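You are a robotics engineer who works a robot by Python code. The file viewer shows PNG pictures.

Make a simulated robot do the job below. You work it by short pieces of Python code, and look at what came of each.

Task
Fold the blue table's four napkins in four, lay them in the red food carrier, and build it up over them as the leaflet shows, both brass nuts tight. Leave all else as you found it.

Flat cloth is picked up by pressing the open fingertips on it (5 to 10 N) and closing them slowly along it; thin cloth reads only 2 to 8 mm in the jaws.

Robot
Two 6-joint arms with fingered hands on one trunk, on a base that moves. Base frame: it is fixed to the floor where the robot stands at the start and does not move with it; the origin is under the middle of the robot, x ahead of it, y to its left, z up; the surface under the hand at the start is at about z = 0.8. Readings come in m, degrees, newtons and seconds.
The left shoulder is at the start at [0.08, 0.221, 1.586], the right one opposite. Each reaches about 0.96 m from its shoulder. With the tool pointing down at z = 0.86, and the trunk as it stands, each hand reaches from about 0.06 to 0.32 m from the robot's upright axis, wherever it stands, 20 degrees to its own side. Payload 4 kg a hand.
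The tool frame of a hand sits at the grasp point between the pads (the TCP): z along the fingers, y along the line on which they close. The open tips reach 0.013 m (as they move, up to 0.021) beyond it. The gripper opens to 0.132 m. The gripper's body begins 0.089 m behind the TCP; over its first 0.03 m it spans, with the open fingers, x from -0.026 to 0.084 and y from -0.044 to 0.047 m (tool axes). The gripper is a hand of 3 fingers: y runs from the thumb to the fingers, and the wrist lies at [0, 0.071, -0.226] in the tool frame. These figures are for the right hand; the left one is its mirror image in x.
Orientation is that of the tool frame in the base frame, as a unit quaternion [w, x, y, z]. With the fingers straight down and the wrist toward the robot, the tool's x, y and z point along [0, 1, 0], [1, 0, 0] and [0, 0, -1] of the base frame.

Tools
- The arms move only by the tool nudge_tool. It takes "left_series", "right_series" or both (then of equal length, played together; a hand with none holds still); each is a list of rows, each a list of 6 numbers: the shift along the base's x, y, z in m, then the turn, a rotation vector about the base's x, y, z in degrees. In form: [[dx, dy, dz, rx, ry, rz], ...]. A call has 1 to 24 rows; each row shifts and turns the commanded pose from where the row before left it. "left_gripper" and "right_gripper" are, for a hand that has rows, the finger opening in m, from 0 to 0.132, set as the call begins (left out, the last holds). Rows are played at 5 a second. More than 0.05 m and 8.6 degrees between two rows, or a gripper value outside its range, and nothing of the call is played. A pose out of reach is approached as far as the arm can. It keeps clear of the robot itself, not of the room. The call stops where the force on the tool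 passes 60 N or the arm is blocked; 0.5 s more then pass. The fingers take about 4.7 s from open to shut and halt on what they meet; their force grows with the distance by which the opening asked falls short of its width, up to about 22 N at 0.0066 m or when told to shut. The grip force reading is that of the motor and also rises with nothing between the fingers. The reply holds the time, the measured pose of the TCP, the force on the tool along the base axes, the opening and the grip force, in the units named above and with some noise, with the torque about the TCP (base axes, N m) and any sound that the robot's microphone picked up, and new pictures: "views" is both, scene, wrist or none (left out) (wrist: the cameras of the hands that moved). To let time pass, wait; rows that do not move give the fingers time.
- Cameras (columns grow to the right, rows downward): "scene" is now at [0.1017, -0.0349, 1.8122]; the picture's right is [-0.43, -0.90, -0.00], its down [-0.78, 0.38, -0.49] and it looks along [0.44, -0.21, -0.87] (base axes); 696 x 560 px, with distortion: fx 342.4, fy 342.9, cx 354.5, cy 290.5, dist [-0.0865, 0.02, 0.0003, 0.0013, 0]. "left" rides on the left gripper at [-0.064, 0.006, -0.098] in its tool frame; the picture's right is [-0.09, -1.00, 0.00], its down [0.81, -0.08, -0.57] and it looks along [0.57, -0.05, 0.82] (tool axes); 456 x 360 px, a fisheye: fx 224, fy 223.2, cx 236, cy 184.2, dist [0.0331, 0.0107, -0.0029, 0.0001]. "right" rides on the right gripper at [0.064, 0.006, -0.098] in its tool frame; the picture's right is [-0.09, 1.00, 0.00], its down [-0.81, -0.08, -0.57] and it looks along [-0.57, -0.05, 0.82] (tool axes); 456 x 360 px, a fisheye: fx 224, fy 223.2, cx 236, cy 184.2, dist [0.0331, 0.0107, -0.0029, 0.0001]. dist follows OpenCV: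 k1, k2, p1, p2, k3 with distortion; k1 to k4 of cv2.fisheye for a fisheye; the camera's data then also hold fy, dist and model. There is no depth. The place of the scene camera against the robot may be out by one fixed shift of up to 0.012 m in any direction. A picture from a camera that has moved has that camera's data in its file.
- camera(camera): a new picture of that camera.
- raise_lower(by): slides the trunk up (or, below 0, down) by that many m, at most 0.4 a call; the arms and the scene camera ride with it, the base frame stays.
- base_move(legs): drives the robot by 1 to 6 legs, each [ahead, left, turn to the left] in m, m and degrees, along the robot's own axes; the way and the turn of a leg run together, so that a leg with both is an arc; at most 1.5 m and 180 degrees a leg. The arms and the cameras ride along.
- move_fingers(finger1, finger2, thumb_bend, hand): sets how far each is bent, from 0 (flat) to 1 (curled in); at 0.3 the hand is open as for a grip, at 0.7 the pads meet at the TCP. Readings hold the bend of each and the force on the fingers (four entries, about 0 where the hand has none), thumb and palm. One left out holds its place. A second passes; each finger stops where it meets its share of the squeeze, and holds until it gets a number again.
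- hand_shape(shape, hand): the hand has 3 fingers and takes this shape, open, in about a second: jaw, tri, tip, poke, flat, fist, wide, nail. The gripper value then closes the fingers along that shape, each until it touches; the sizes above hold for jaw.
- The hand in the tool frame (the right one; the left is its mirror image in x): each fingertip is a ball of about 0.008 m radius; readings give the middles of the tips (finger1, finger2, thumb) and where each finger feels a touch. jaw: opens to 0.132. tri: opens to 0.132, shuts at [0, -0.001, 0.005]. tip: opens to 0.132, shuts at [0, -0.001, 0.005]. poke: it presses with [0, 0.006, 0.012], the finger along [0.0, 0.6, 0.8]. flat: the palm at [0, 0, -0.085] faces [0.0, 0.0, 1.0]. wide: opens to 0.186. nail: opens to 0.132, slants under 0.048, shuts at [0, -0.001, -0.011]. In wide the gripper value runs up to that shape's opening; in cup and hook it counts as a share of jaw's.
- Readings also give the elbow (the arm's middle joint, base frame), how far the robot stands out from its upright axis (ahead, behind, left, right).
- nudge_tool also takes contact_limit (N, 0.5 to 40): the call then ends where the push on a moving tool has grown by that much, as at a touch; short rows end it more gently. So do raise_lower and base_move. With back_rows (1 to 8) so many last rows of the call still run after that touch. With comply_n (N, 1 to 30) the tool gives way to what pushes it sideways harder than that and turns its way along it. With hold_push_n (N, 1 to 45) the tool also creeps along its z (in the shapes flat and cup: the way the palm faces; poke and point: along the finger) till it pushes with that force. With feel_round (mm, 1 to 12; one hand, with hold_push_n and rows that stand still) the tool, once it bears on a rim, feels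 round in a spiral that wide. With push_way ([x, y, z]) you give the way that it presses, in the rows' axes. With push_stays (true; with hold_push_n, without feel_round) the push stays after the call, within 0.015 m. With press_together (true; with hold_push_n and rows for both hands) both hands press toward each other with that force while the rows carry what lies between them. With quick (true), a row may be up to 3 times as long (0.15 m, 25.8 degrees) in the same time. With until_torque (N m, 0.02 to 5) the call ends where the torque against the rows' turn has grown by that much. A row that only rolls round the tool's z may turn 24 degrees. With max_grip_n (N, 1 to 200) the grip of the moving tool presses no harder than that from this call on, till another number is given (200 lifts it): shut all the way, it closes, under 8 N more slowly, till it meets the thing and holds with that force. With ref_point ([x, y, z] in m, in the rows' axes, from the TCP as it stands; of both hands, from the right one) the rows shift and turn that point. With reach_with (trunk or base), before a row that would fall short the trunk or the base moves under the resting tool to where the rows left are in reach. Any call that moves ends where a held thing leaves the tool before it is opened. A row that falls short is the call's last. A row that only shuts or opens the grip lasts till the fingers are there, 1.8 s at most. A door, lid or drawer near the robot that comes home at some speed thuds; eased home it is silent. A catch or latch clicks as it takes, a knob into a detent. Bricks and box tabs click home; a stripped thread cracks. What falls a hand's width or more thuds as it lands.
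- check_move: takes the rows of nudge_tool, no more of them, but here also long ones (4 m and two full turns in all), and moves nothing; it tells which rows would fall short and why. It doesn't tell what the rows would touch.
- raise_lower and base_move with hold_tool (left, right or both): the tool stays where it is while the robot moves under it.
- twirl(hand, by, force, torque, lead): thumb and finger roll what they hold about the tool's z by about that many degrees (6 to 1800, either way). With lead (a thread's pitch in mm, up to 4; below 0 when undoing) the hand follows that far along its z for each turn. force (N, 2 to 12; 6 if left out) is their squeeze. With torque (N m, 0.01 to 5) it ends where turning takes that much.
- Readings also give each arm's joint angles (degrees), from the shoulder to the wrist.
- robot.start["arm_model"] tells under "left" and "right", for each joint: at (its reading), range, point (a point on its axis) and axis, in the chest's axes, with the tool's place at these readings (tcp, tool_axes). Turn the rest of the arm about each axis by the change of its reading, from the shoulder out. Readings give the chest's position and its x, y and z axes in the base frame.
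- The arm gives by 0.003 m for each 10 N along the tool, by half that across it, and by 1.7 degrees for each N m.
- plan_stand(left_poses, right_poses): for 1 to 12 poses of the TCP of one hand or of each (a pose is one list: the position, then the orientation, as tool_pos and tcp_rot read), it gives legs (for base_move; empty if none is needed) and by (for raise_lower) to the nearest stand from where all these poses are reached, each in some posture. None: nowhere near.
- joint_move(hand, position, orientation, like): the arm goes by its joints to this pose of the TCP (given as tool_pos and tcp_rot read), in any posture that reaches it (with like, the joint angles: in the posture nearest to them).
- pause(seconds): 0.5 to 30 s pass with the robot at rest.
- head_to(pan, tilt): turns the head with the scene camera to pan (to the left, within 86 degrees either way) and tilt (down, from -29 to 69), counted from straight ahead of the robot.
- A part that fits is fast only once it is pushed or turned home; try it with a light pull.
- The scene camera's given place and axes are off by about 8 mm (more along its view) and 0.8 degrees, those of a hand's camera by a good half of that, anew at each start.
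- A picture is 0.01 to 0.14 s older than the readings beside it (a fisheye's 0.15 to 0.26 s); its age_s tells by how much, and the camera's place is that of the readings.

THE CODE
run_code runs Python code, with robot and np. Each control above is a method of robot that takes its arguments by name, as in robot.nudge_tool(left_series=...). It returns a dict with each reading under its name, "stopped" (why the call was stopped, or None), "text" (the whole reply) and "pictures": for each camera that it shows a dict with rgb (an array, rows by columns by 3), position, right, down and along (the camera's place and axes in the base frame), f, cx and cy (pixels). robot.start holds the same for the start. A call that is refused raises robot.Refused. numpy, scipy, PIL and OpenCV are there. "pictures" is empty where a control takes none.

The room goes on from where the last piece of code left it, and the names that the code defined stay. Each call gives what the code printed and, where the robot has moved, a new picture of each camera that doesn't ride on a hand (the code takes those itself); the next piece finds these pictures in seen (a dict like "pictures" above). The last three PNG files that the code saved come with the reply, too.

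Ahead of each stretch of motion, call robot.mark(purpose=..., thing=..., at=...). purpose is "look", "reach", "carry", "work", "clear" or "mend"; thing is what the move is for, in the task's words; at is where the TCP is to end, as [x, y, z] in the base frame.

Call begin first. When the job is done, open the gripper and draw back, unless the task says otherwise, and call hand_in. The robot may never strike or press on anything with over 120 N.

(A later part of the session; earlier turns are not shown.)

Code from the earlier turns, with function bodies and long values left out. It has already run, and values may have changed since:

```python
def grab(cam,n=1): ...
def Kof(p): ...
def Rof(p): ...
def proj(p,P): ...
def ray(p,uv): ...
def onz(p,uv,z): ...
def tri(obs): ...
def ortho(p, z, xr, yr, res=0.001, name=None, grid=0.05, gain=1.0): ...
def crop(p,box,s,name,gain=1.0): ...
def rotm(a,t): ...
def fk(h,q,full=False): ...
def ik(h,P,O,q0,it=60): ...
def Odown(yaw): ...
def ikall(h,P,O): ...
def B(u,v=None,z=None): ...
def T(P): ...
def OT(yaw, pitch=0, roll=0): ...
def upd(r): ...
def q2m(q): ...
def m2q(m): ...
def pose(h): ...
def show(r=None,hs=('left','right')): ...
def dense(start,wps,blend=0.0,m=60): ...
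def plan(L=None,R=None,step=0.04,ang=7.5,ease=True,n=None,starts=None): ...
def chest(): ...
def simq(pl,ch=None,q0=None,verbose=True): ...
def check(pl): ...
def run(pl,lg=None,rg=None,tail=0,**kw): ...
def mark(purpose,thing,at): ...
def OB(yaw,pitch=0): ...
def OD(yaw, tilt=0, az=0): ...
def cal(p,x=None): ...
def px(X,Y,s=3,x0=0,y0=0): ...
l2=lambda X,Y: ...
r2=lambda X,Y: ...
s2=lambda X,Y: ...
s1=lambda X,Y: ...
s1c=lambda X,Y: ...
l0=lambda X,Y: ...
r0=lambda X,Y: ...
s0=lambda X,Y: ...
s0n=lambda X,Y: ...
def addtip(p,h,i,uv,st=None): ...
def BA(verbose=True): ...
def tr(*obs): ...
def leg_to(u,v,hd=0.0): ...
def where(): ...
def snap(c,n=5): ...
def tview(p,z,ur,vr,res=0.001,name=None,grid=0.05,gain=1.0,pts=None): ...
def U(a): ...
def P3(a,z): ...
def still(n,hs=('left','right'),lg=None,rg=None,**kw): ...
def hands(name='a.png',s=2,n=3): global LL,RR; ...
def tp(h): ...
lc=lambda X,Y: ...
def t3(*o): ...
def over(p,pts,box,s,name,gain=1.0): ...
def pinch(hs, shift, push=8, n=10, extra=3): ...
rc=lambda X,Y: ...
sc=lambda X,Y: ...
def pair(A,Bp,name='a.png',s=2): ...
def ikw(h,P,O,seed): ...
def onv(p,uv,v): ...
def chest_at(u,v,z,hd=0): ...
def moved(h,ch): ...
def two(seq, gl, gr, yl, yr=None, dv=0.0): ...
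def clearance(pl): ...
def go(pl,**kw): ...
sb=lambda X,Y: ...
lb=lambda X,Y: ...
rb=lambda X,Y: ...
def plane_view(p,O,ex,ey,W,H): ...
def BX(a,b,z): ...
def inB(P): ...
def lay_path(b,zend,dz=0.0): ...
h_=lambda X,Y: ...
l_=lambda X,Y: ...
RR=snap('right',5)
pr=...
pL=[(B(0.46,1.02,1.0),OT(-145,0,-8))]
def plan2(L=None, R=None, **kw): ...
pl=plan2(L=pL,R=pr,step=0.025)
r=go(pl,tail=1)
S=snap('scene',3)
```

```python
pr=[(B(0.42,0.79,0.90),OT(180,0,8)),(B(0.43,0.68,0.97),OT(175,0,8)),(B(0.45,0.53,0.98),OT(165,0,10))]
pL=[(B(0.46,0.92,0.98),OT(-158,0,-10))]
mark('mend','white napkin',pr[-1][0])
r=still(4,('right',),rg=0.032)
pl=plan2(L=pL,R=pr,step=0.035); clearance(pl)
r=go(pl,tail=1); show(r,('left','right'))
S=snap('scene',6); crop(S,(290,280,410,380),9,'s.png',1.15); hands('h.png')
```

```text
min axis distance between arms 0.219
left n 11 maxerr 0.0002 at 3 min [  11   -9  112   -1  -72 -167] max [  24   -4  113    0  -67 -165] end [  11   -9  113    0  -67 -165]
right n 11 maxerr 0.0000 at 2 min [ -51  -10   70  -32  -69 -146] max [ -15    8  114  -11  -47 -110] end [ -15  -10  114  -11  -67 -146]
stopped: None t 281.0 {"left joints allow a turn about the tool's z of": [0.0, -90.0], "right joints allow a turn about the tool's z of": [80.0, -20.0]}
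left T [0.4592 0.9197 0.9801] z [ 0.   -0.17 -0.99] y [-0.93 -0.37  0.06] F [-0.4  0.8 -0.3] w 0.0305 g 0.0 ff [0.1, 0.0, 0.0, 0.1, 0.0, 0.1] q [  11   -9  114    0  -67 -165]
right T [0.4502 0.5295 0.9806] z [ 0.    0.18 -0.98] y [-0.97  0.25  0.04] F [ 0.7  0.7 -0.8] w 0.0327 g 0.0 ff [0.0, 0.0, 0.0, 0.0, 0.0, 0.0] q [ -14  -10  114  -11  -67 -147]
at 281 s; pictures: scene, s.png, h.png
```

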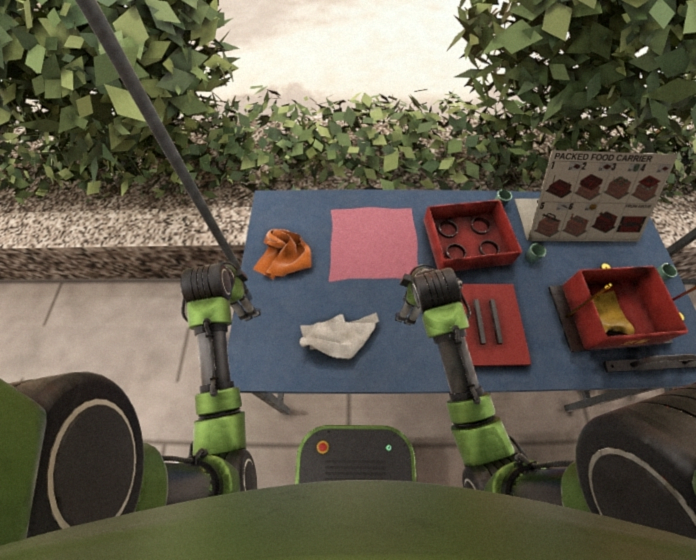

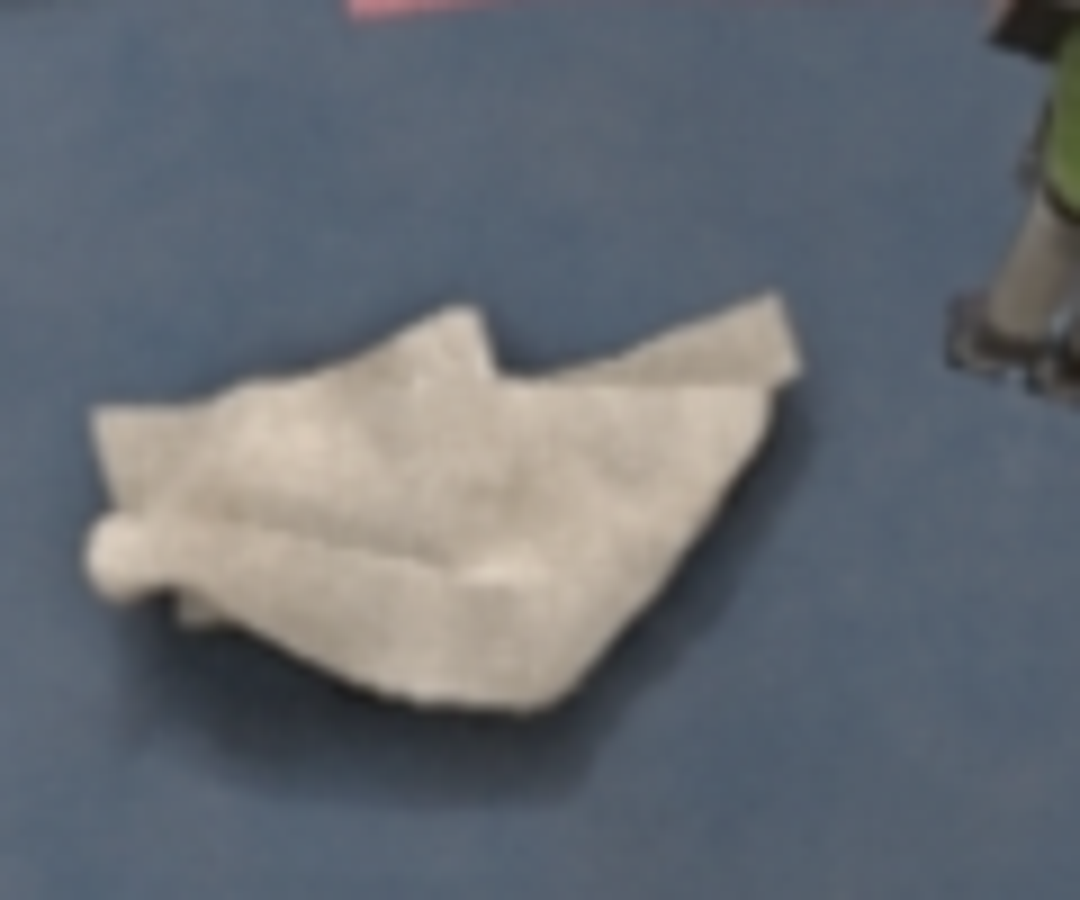

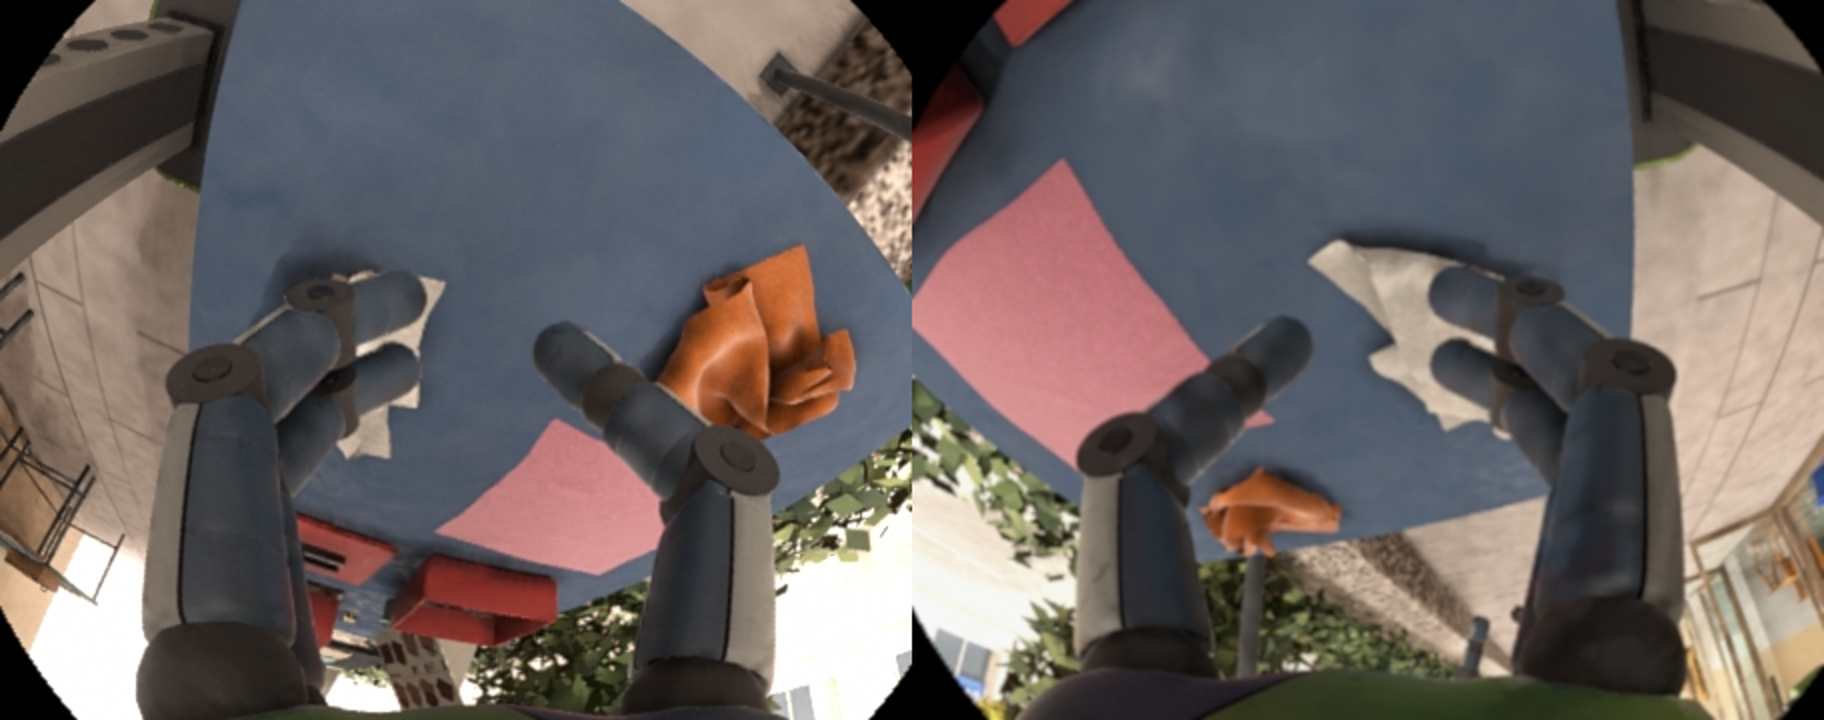

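```python
tview(S,0.805,(0.30,0.62),(0.52,0.90),0.0004,'t.png',0.05,1.15)
for n,(X,Y) in dict(c_left=(93,408),A=(110,555),c_mid=(468,303),r1=(780,293),r2=(802,372)).items():
    print(n,np.round(T(onz(S,px(X,Y,9,290,280),0.803)),3))
LL=snap('left',6); RR=snap('right',6)
a=crop(LL,(120,110,250,250),6,'l.png',1.1); b=crop(RR,(180,100,320,240),6,'r.png',1.1)
```

```text
c_left [[0.473 0.818 0.803]]
A [[0.422 0.809 0.803]]
c_mid [[0.511 0.694 0.803]]
r1 [[0.515 0.589 0.803]]
r2 [[0.487 0.583 0.803]]
at 281 s; pictures: t.png, l.png, r.png
```

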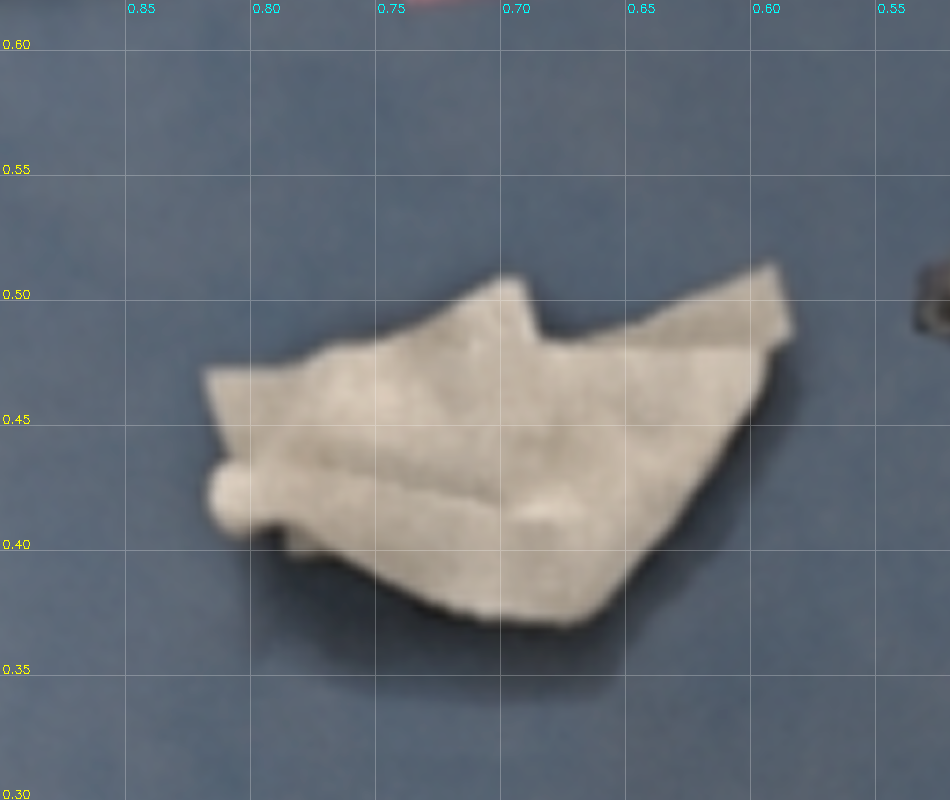

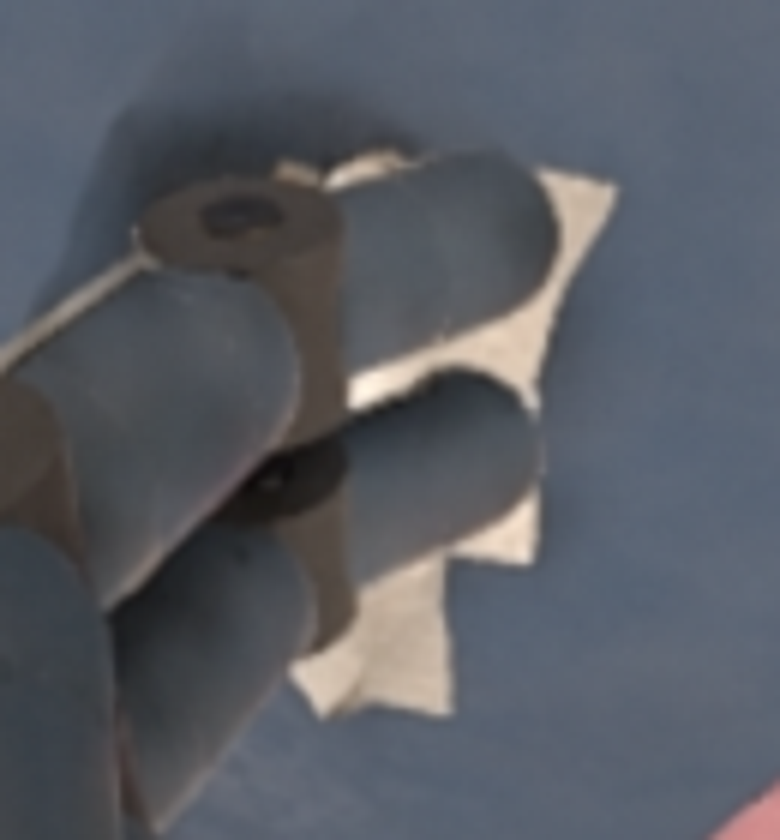

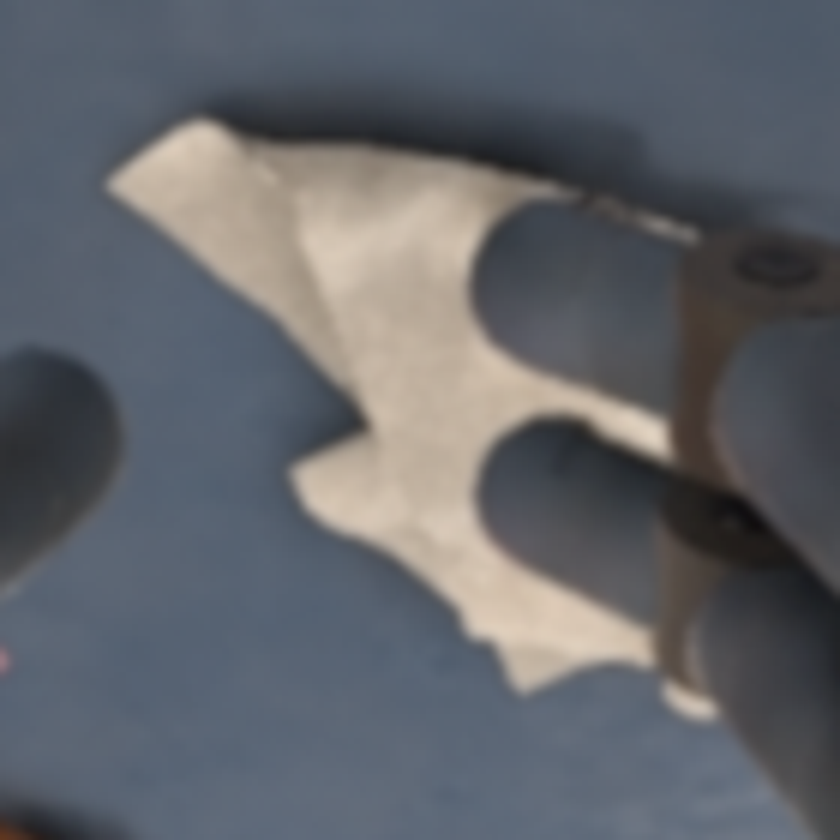

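```python
pr=[(B(0.515,0.565,0.885),OT(165,0,0))]
pL=[(B(0.48,0.845,0.885),OT(-165,0,0))]
mark('mend','white napkin',pr[-1][0])
pl=plan2(L=pL,R=pr,step=0.03); clearance(pl)
r=go(pl,tail=2,lg=0.05,rg=0.05); show(r,('left','right'))
hands('h.png',2,6)
a=crop(LL,(130,60,330,280),5,'l.png',1.1); b=crop(RR,(130,60,330,280),5,'r.png',1.1)
```

```text
min axis distance between arms 0.246
left n 6 maxerr 0.0000 at 0 min [  -8   -9   95  -19  -67 -165] max [  11   -7  113    0  -52 -150] end [  -8   -7   95  -19  -52 -150]
right n 6 maxerr 0.0000 at 0 min [ -23  -10   84  -28  -67 -147] max [ -14    3  114  -11  -57 -134] end [ -23    3   84  -28  -57 -134]
stopped: None t 282.7 {'left_mean force': [0.12, -0.08, -0.01], 'right_mean force': [-0.02, 0.5, -0.14], "left joints allow a turn about the tool's z of": [10.0, -110.0], "right joints allow a turn about the tool's z of": [110.0, -20.0]}
left T [0.4811 0.844  0.885 ] z [ 0.  0. -1.] y [-0.97 -0.25  0.  ] F [-0.1  0.3 -0.1] w 0.05 g 0.2 ff [0.1, 0.0, 0.1, 0.0, 0.0, 0.0] q [  -8   -7   95  -19  -52 -150]
right T [0.5159 0.5656 0.8848] z [-0.01  0.   -1.  ] y [-0.97  0.26  0.01] F [-0.6  0.6 -0.2] w 0.0494 g 0.1 ff [0.0, 0.0, 0.0, 0.0, 0.0, 0.1] q [ -23    3   84  -28  -57 -134]
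at 283 s; pictures: scene, h.png, l.png, r.png
```

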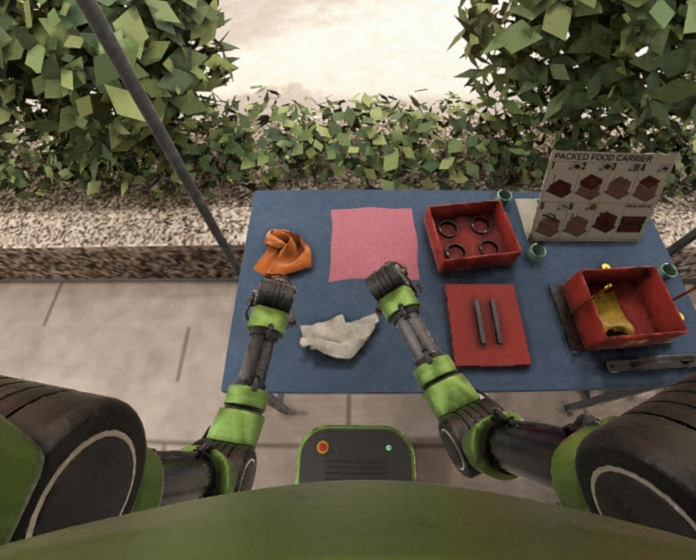

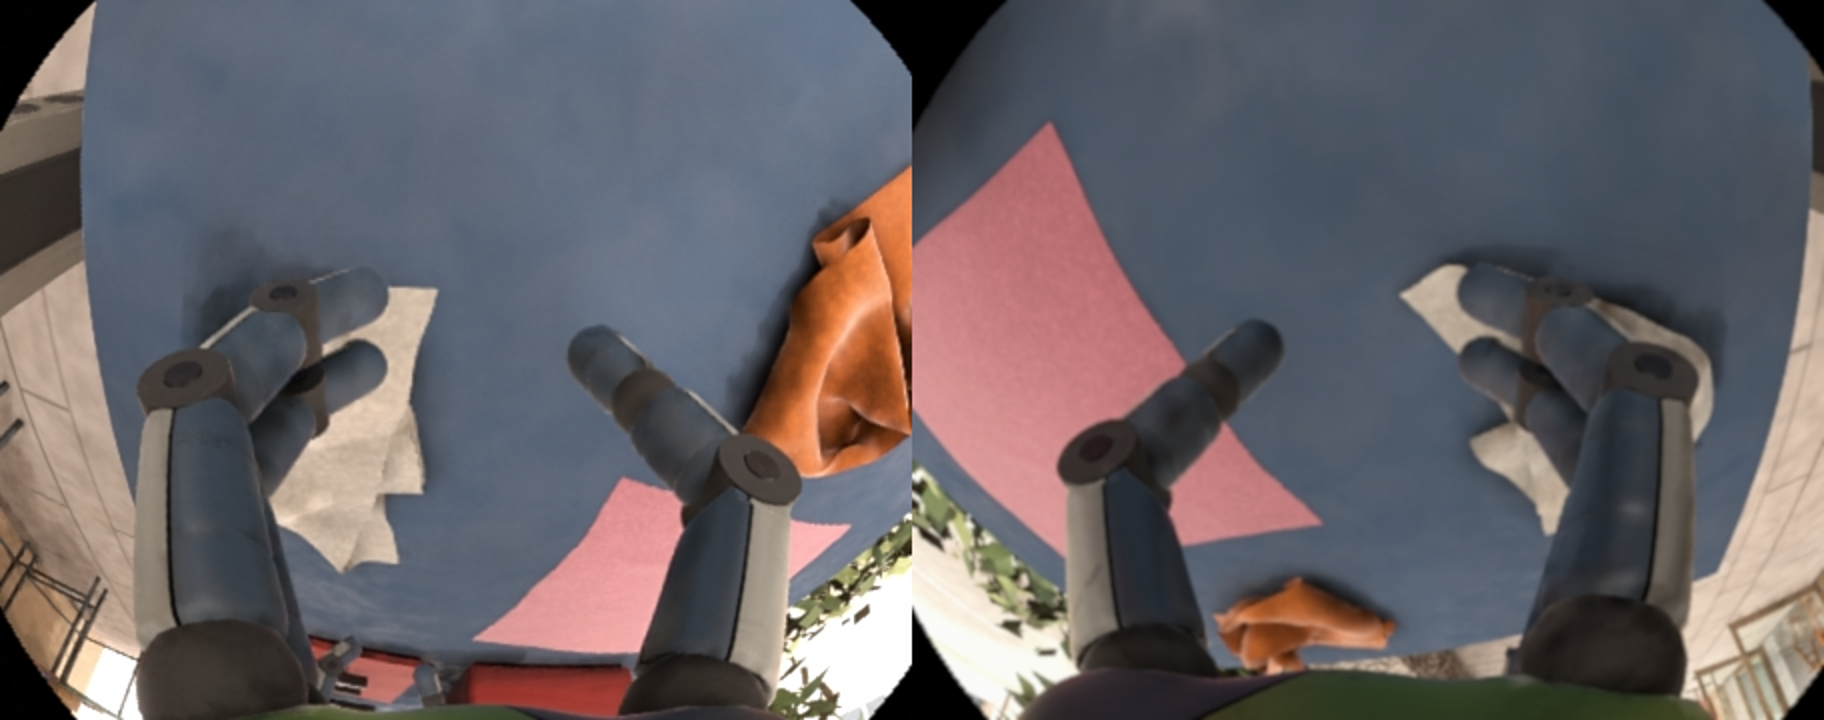

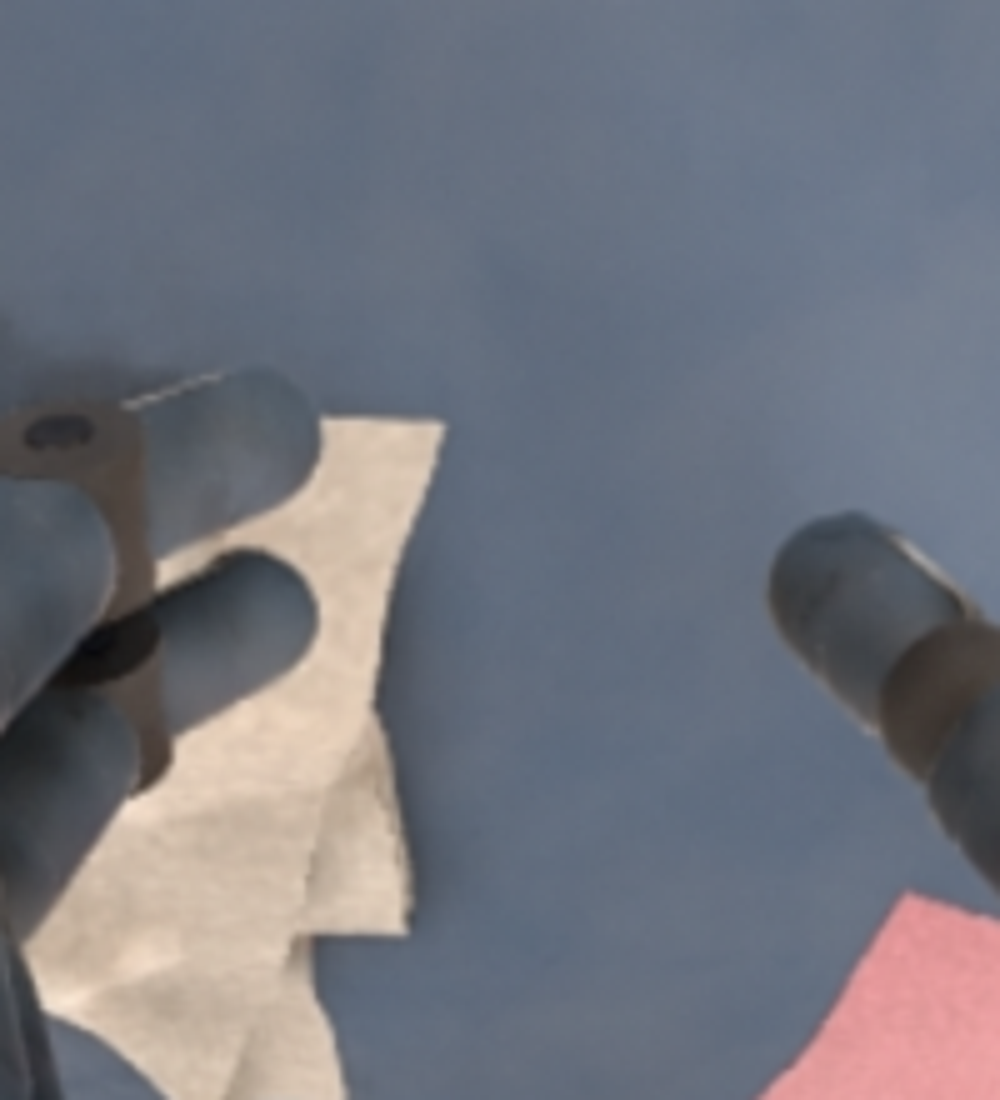

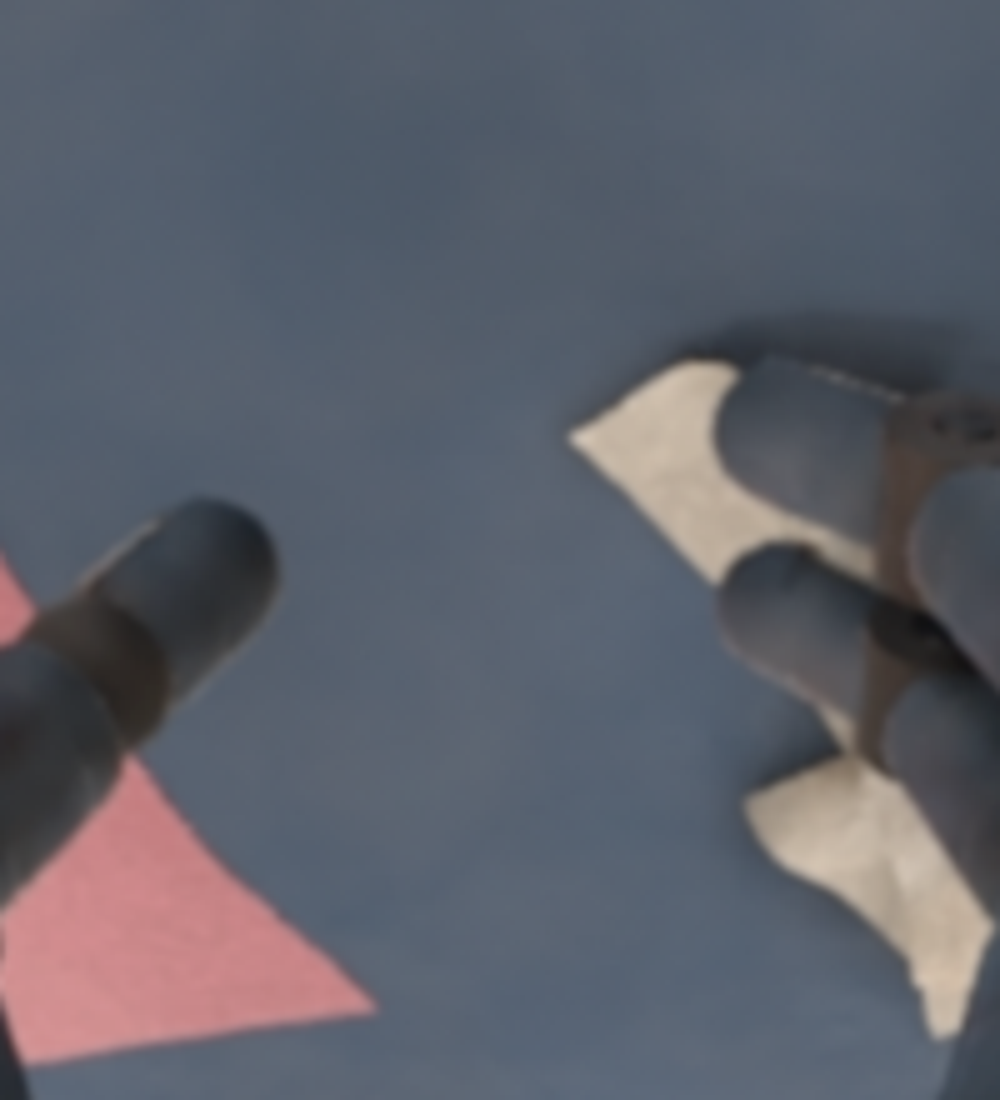

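```python
S=snap('scene',6)
print('c_left',t3((LL,px(445,422,5,130,60)),(S,px(93,408,9,290,280))), T(onz(LL,px(445,422,5,130,60),0.802)))
print('c_mid',t3((LL,px(410,935,5,130,60)),(RR,px(745,803,5,130,60)),(S,px(475,305,9,290,280))))
print('r1',t3((RR,px(568,437,5,130,60)),(S,px(780,293,9,290,280)),(LL,(398/2,563/2))))
print('edge cross',t3((LL,px(375,710,5,130,60)),(S,px(320,377,9,290,280))))
tview(LL,0.803,(0.38,0.54),(0.70,0.86),0.0002,'l.png',0.02,1.05)
tview(S,0.803,(0.38,0.54),(0.70,0.86),0.0002,'t.png',0.02,1.15)
```

```text
c_left (array([0.4718, 0.819 , 0.8024]), [0.0016, 0.0016]) [[0.47038857 0.81965108 0.802     ]]
c_mid (array([0.5052, 0.6892, 0.8071]), [0.002, 0.0029, 0.0043])
r1 (array([0.5125, 0.5888, 0.8039]), [0.0004, 0.0024, 0.0021])
edge cross (array([0.4819, 0.7448, 0.7973]), [0.0048, 0.0048])
at 283 s; pictures: l.png, t.png
```

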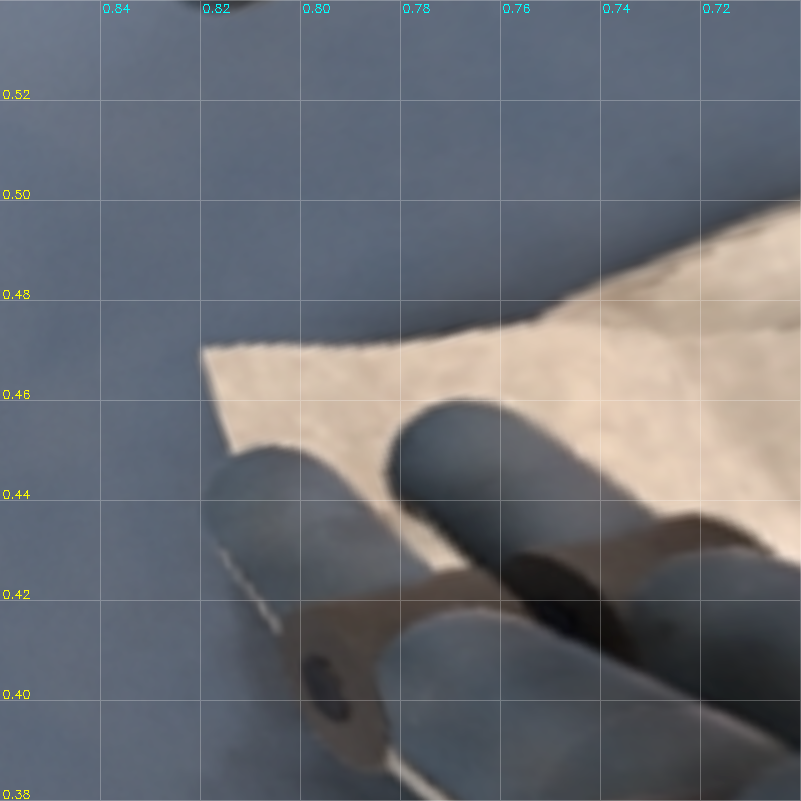

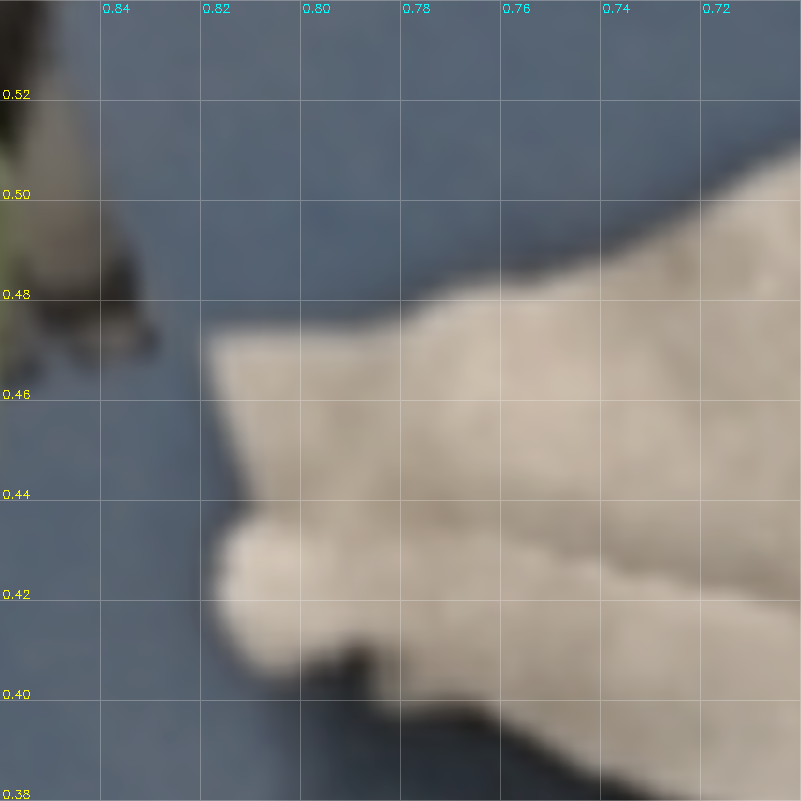

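```python
pL=[(B(0.462,0.815,0.855),OT(-110)),(B(0.457,0.804,0.823),OT(-97))]
mark('mend','white napkin',pL[-1][0])
pl=plan2(L=pL,step=0.025); clearance(pl)
r=go(pl,tail=1,lg=0.036); show(r,('left',))
r=still(6,('left',),hold_push_n=8); show(r,('left',))
L0=snap('left',2)
r=pinch(('left',),[(-0.002,-0.016)]); show(r,('left',))
L1=snap('left',2); pair(L0,L1,'h.png')
```

```text
min axis distance between arms 0.158
left n 11 maxerr 0.0000 at 2 min [ -20   -7   72  -40  -88 -150] max [ -8   5  95 -19 -52 -71] end [-20   5  72 -39 -88 -71]
stopped: None t 285.3 {"left joints allow a turn about the tool's z of": [90.0, -260.0]}
left T [0.4564 0.8045 0.8228] z [ 0.  0. -1.] y [-0.11 -0.99 -0.  ] F [ 0.2 -0.4  0.4] w 0.0367 g 0.1 ff [0.0, 0.0, 0.1, 0.0, 0.0, 0.1] q [-20   4  72 -39 -89 -70]
stopped: None t 286.8 {'left_mean force': [-0.36, -0.15, 2.85], 'right_mean force': [-0.57, 0.35, 0.08], "left joints allow a turn about the tool's z of": [90.0, -260.0]}
left T [0.456 0.804 0.816] z [ 0.  0. -1.] y [-0.11 -0.99  0.  ] F [-1.5 -0.4  7.3] w 0.0365 g 0.2 ff [0.1, 0.0, 0.1, 0.1, 0.0, 0.0] q [-20   5  70 -39 -87 -70]
stopped: None t 289.7 {'left_mean force': [0.46, 0.9, 7.76], 'right_mean force': [-0.58, 0.38, 0.05], "left joints allow a turn about the tool's z of": [90.0, -260.0]}
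left T [0.4558 0.7891 0.8166] z [ 0.  0. -1.] y [-0.11 -0.99 -0.  ] F [0.4 1.  7.4] w 0.0 g 6.9 ff [0.0, 0.0, 0.0, 0.0, 0.1, 0.1] q [-22   6  69 -38 -89 -68]
at 290 s; pictures: scene, h.png
```

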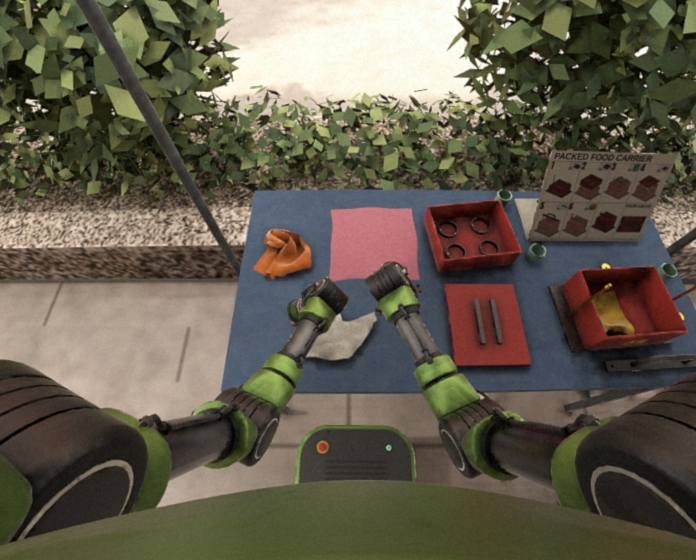

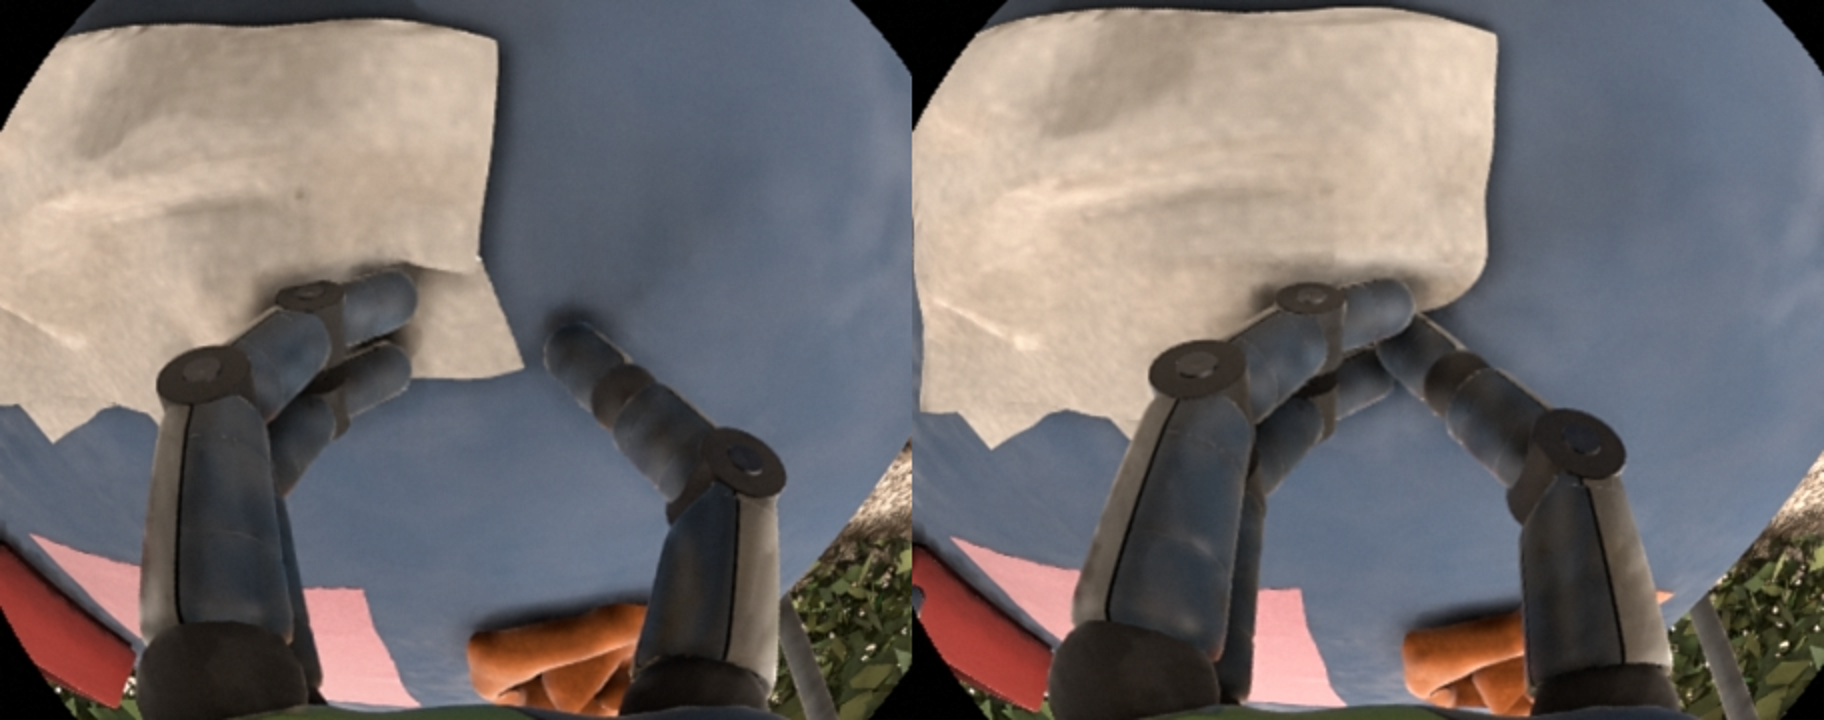

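```python
pL=[(B(0.456,0.79,0.86),OT(-100)),(B(0.46,0.79,0.93),OT(-125))]
pl=plan2(L=pL,step=0.02); clearance(pl)
r=go(pl,tail=1,max_grip_n=200); show(r,('left',))
S=snap('scene',4); crop(S,(280,270,410,380),8,'s.png',1.15); hands('h.png')
```

```text
min axis distance between arms 0.138
left n 7 maxerr 0.0002 at 1 min [ -23   -2   69  -40  -93 -103] max [-22   6  98 -38 -86 -68] end [ -22   -2   98  -39  -86 -103]
stopped: None t 291.9 {"left joints allow a turn about the tool's z of": [60.0, -50.0]}
left T [0.4587 0.79   0.927 ] z [-0.01  0.   -1.  ] y [-0.57 -0.82  0.  ] F [ 0.6 -0.1  0. ] w 0.0 g 8.1 ff [0.1, 0.1, 0.0, 0.0, 0.1, 0.1] q [ -22   -3   98  -39  -86 -103]
at 293 s; pictures: scene, s.png, h.png
```

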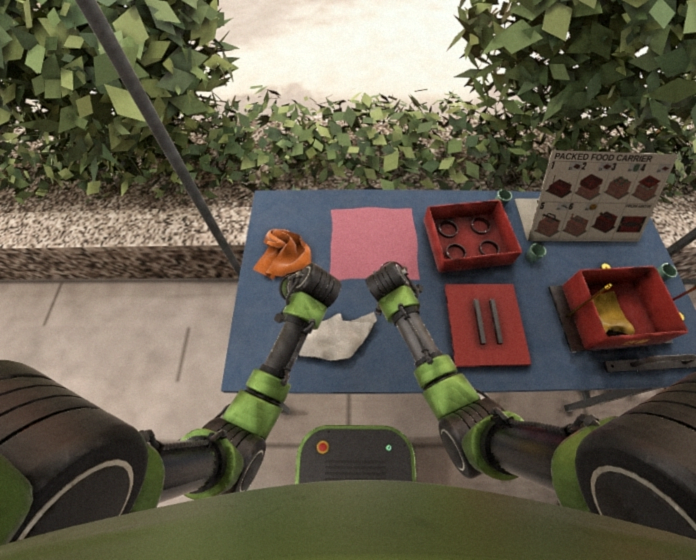

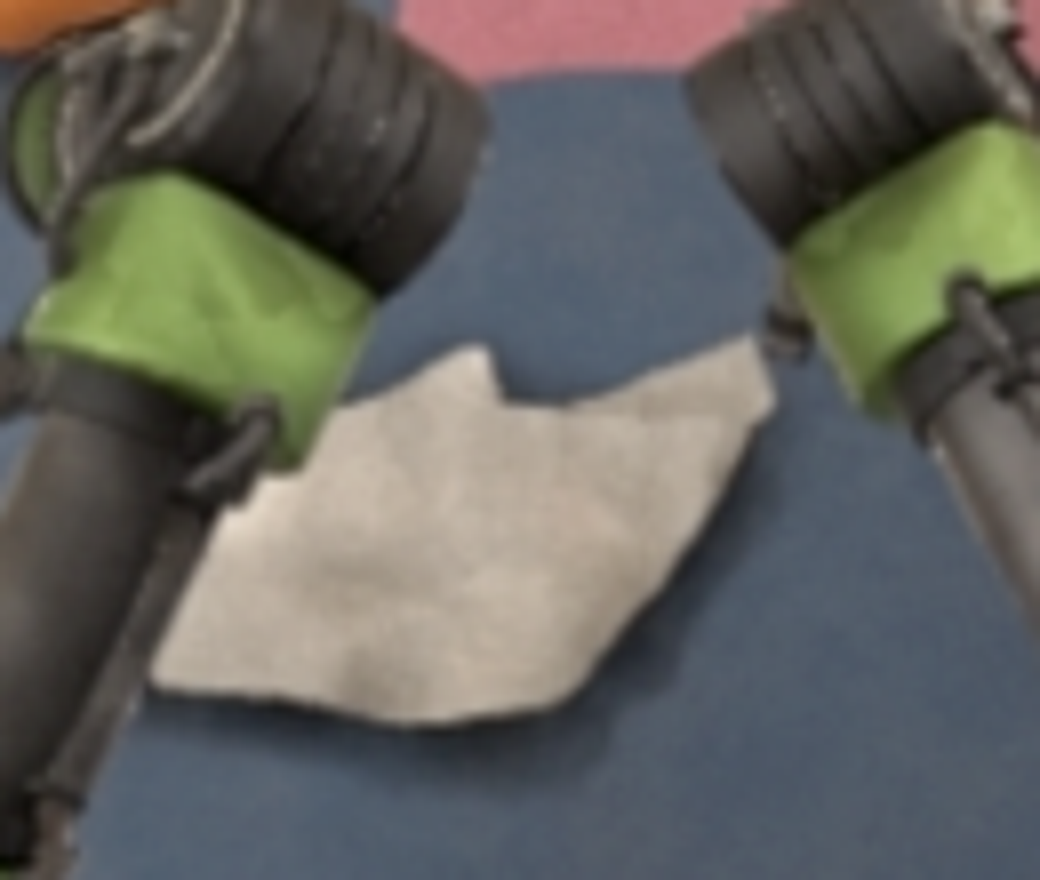

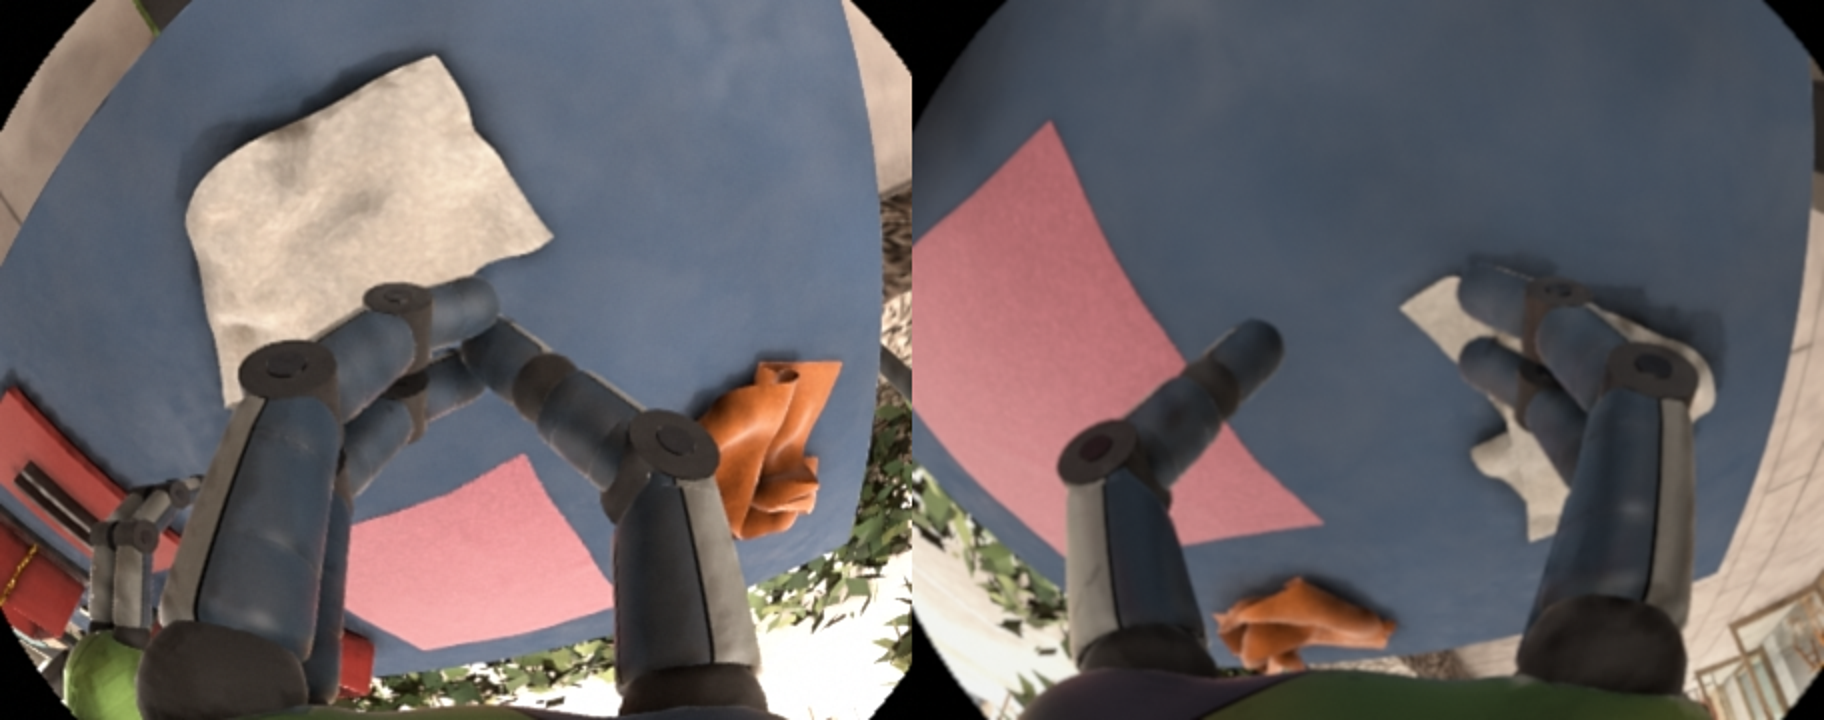

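```python
LL=snap('left',8); S=snap('scene',8)
tview(LL,0.808,(0.32,0.56),(0.55,0.86),0.0003,'l.png',0.05,1.0)
tview(S,0.808,(0.32,0.56),(0.55,0.86),0.0003,'t.png',0.05,1.15)
crop(LL,(80,15,290,215),5,'c.png',1.0)
```

```text
at 293 s; pictures: l.png, t.png, c.png
```

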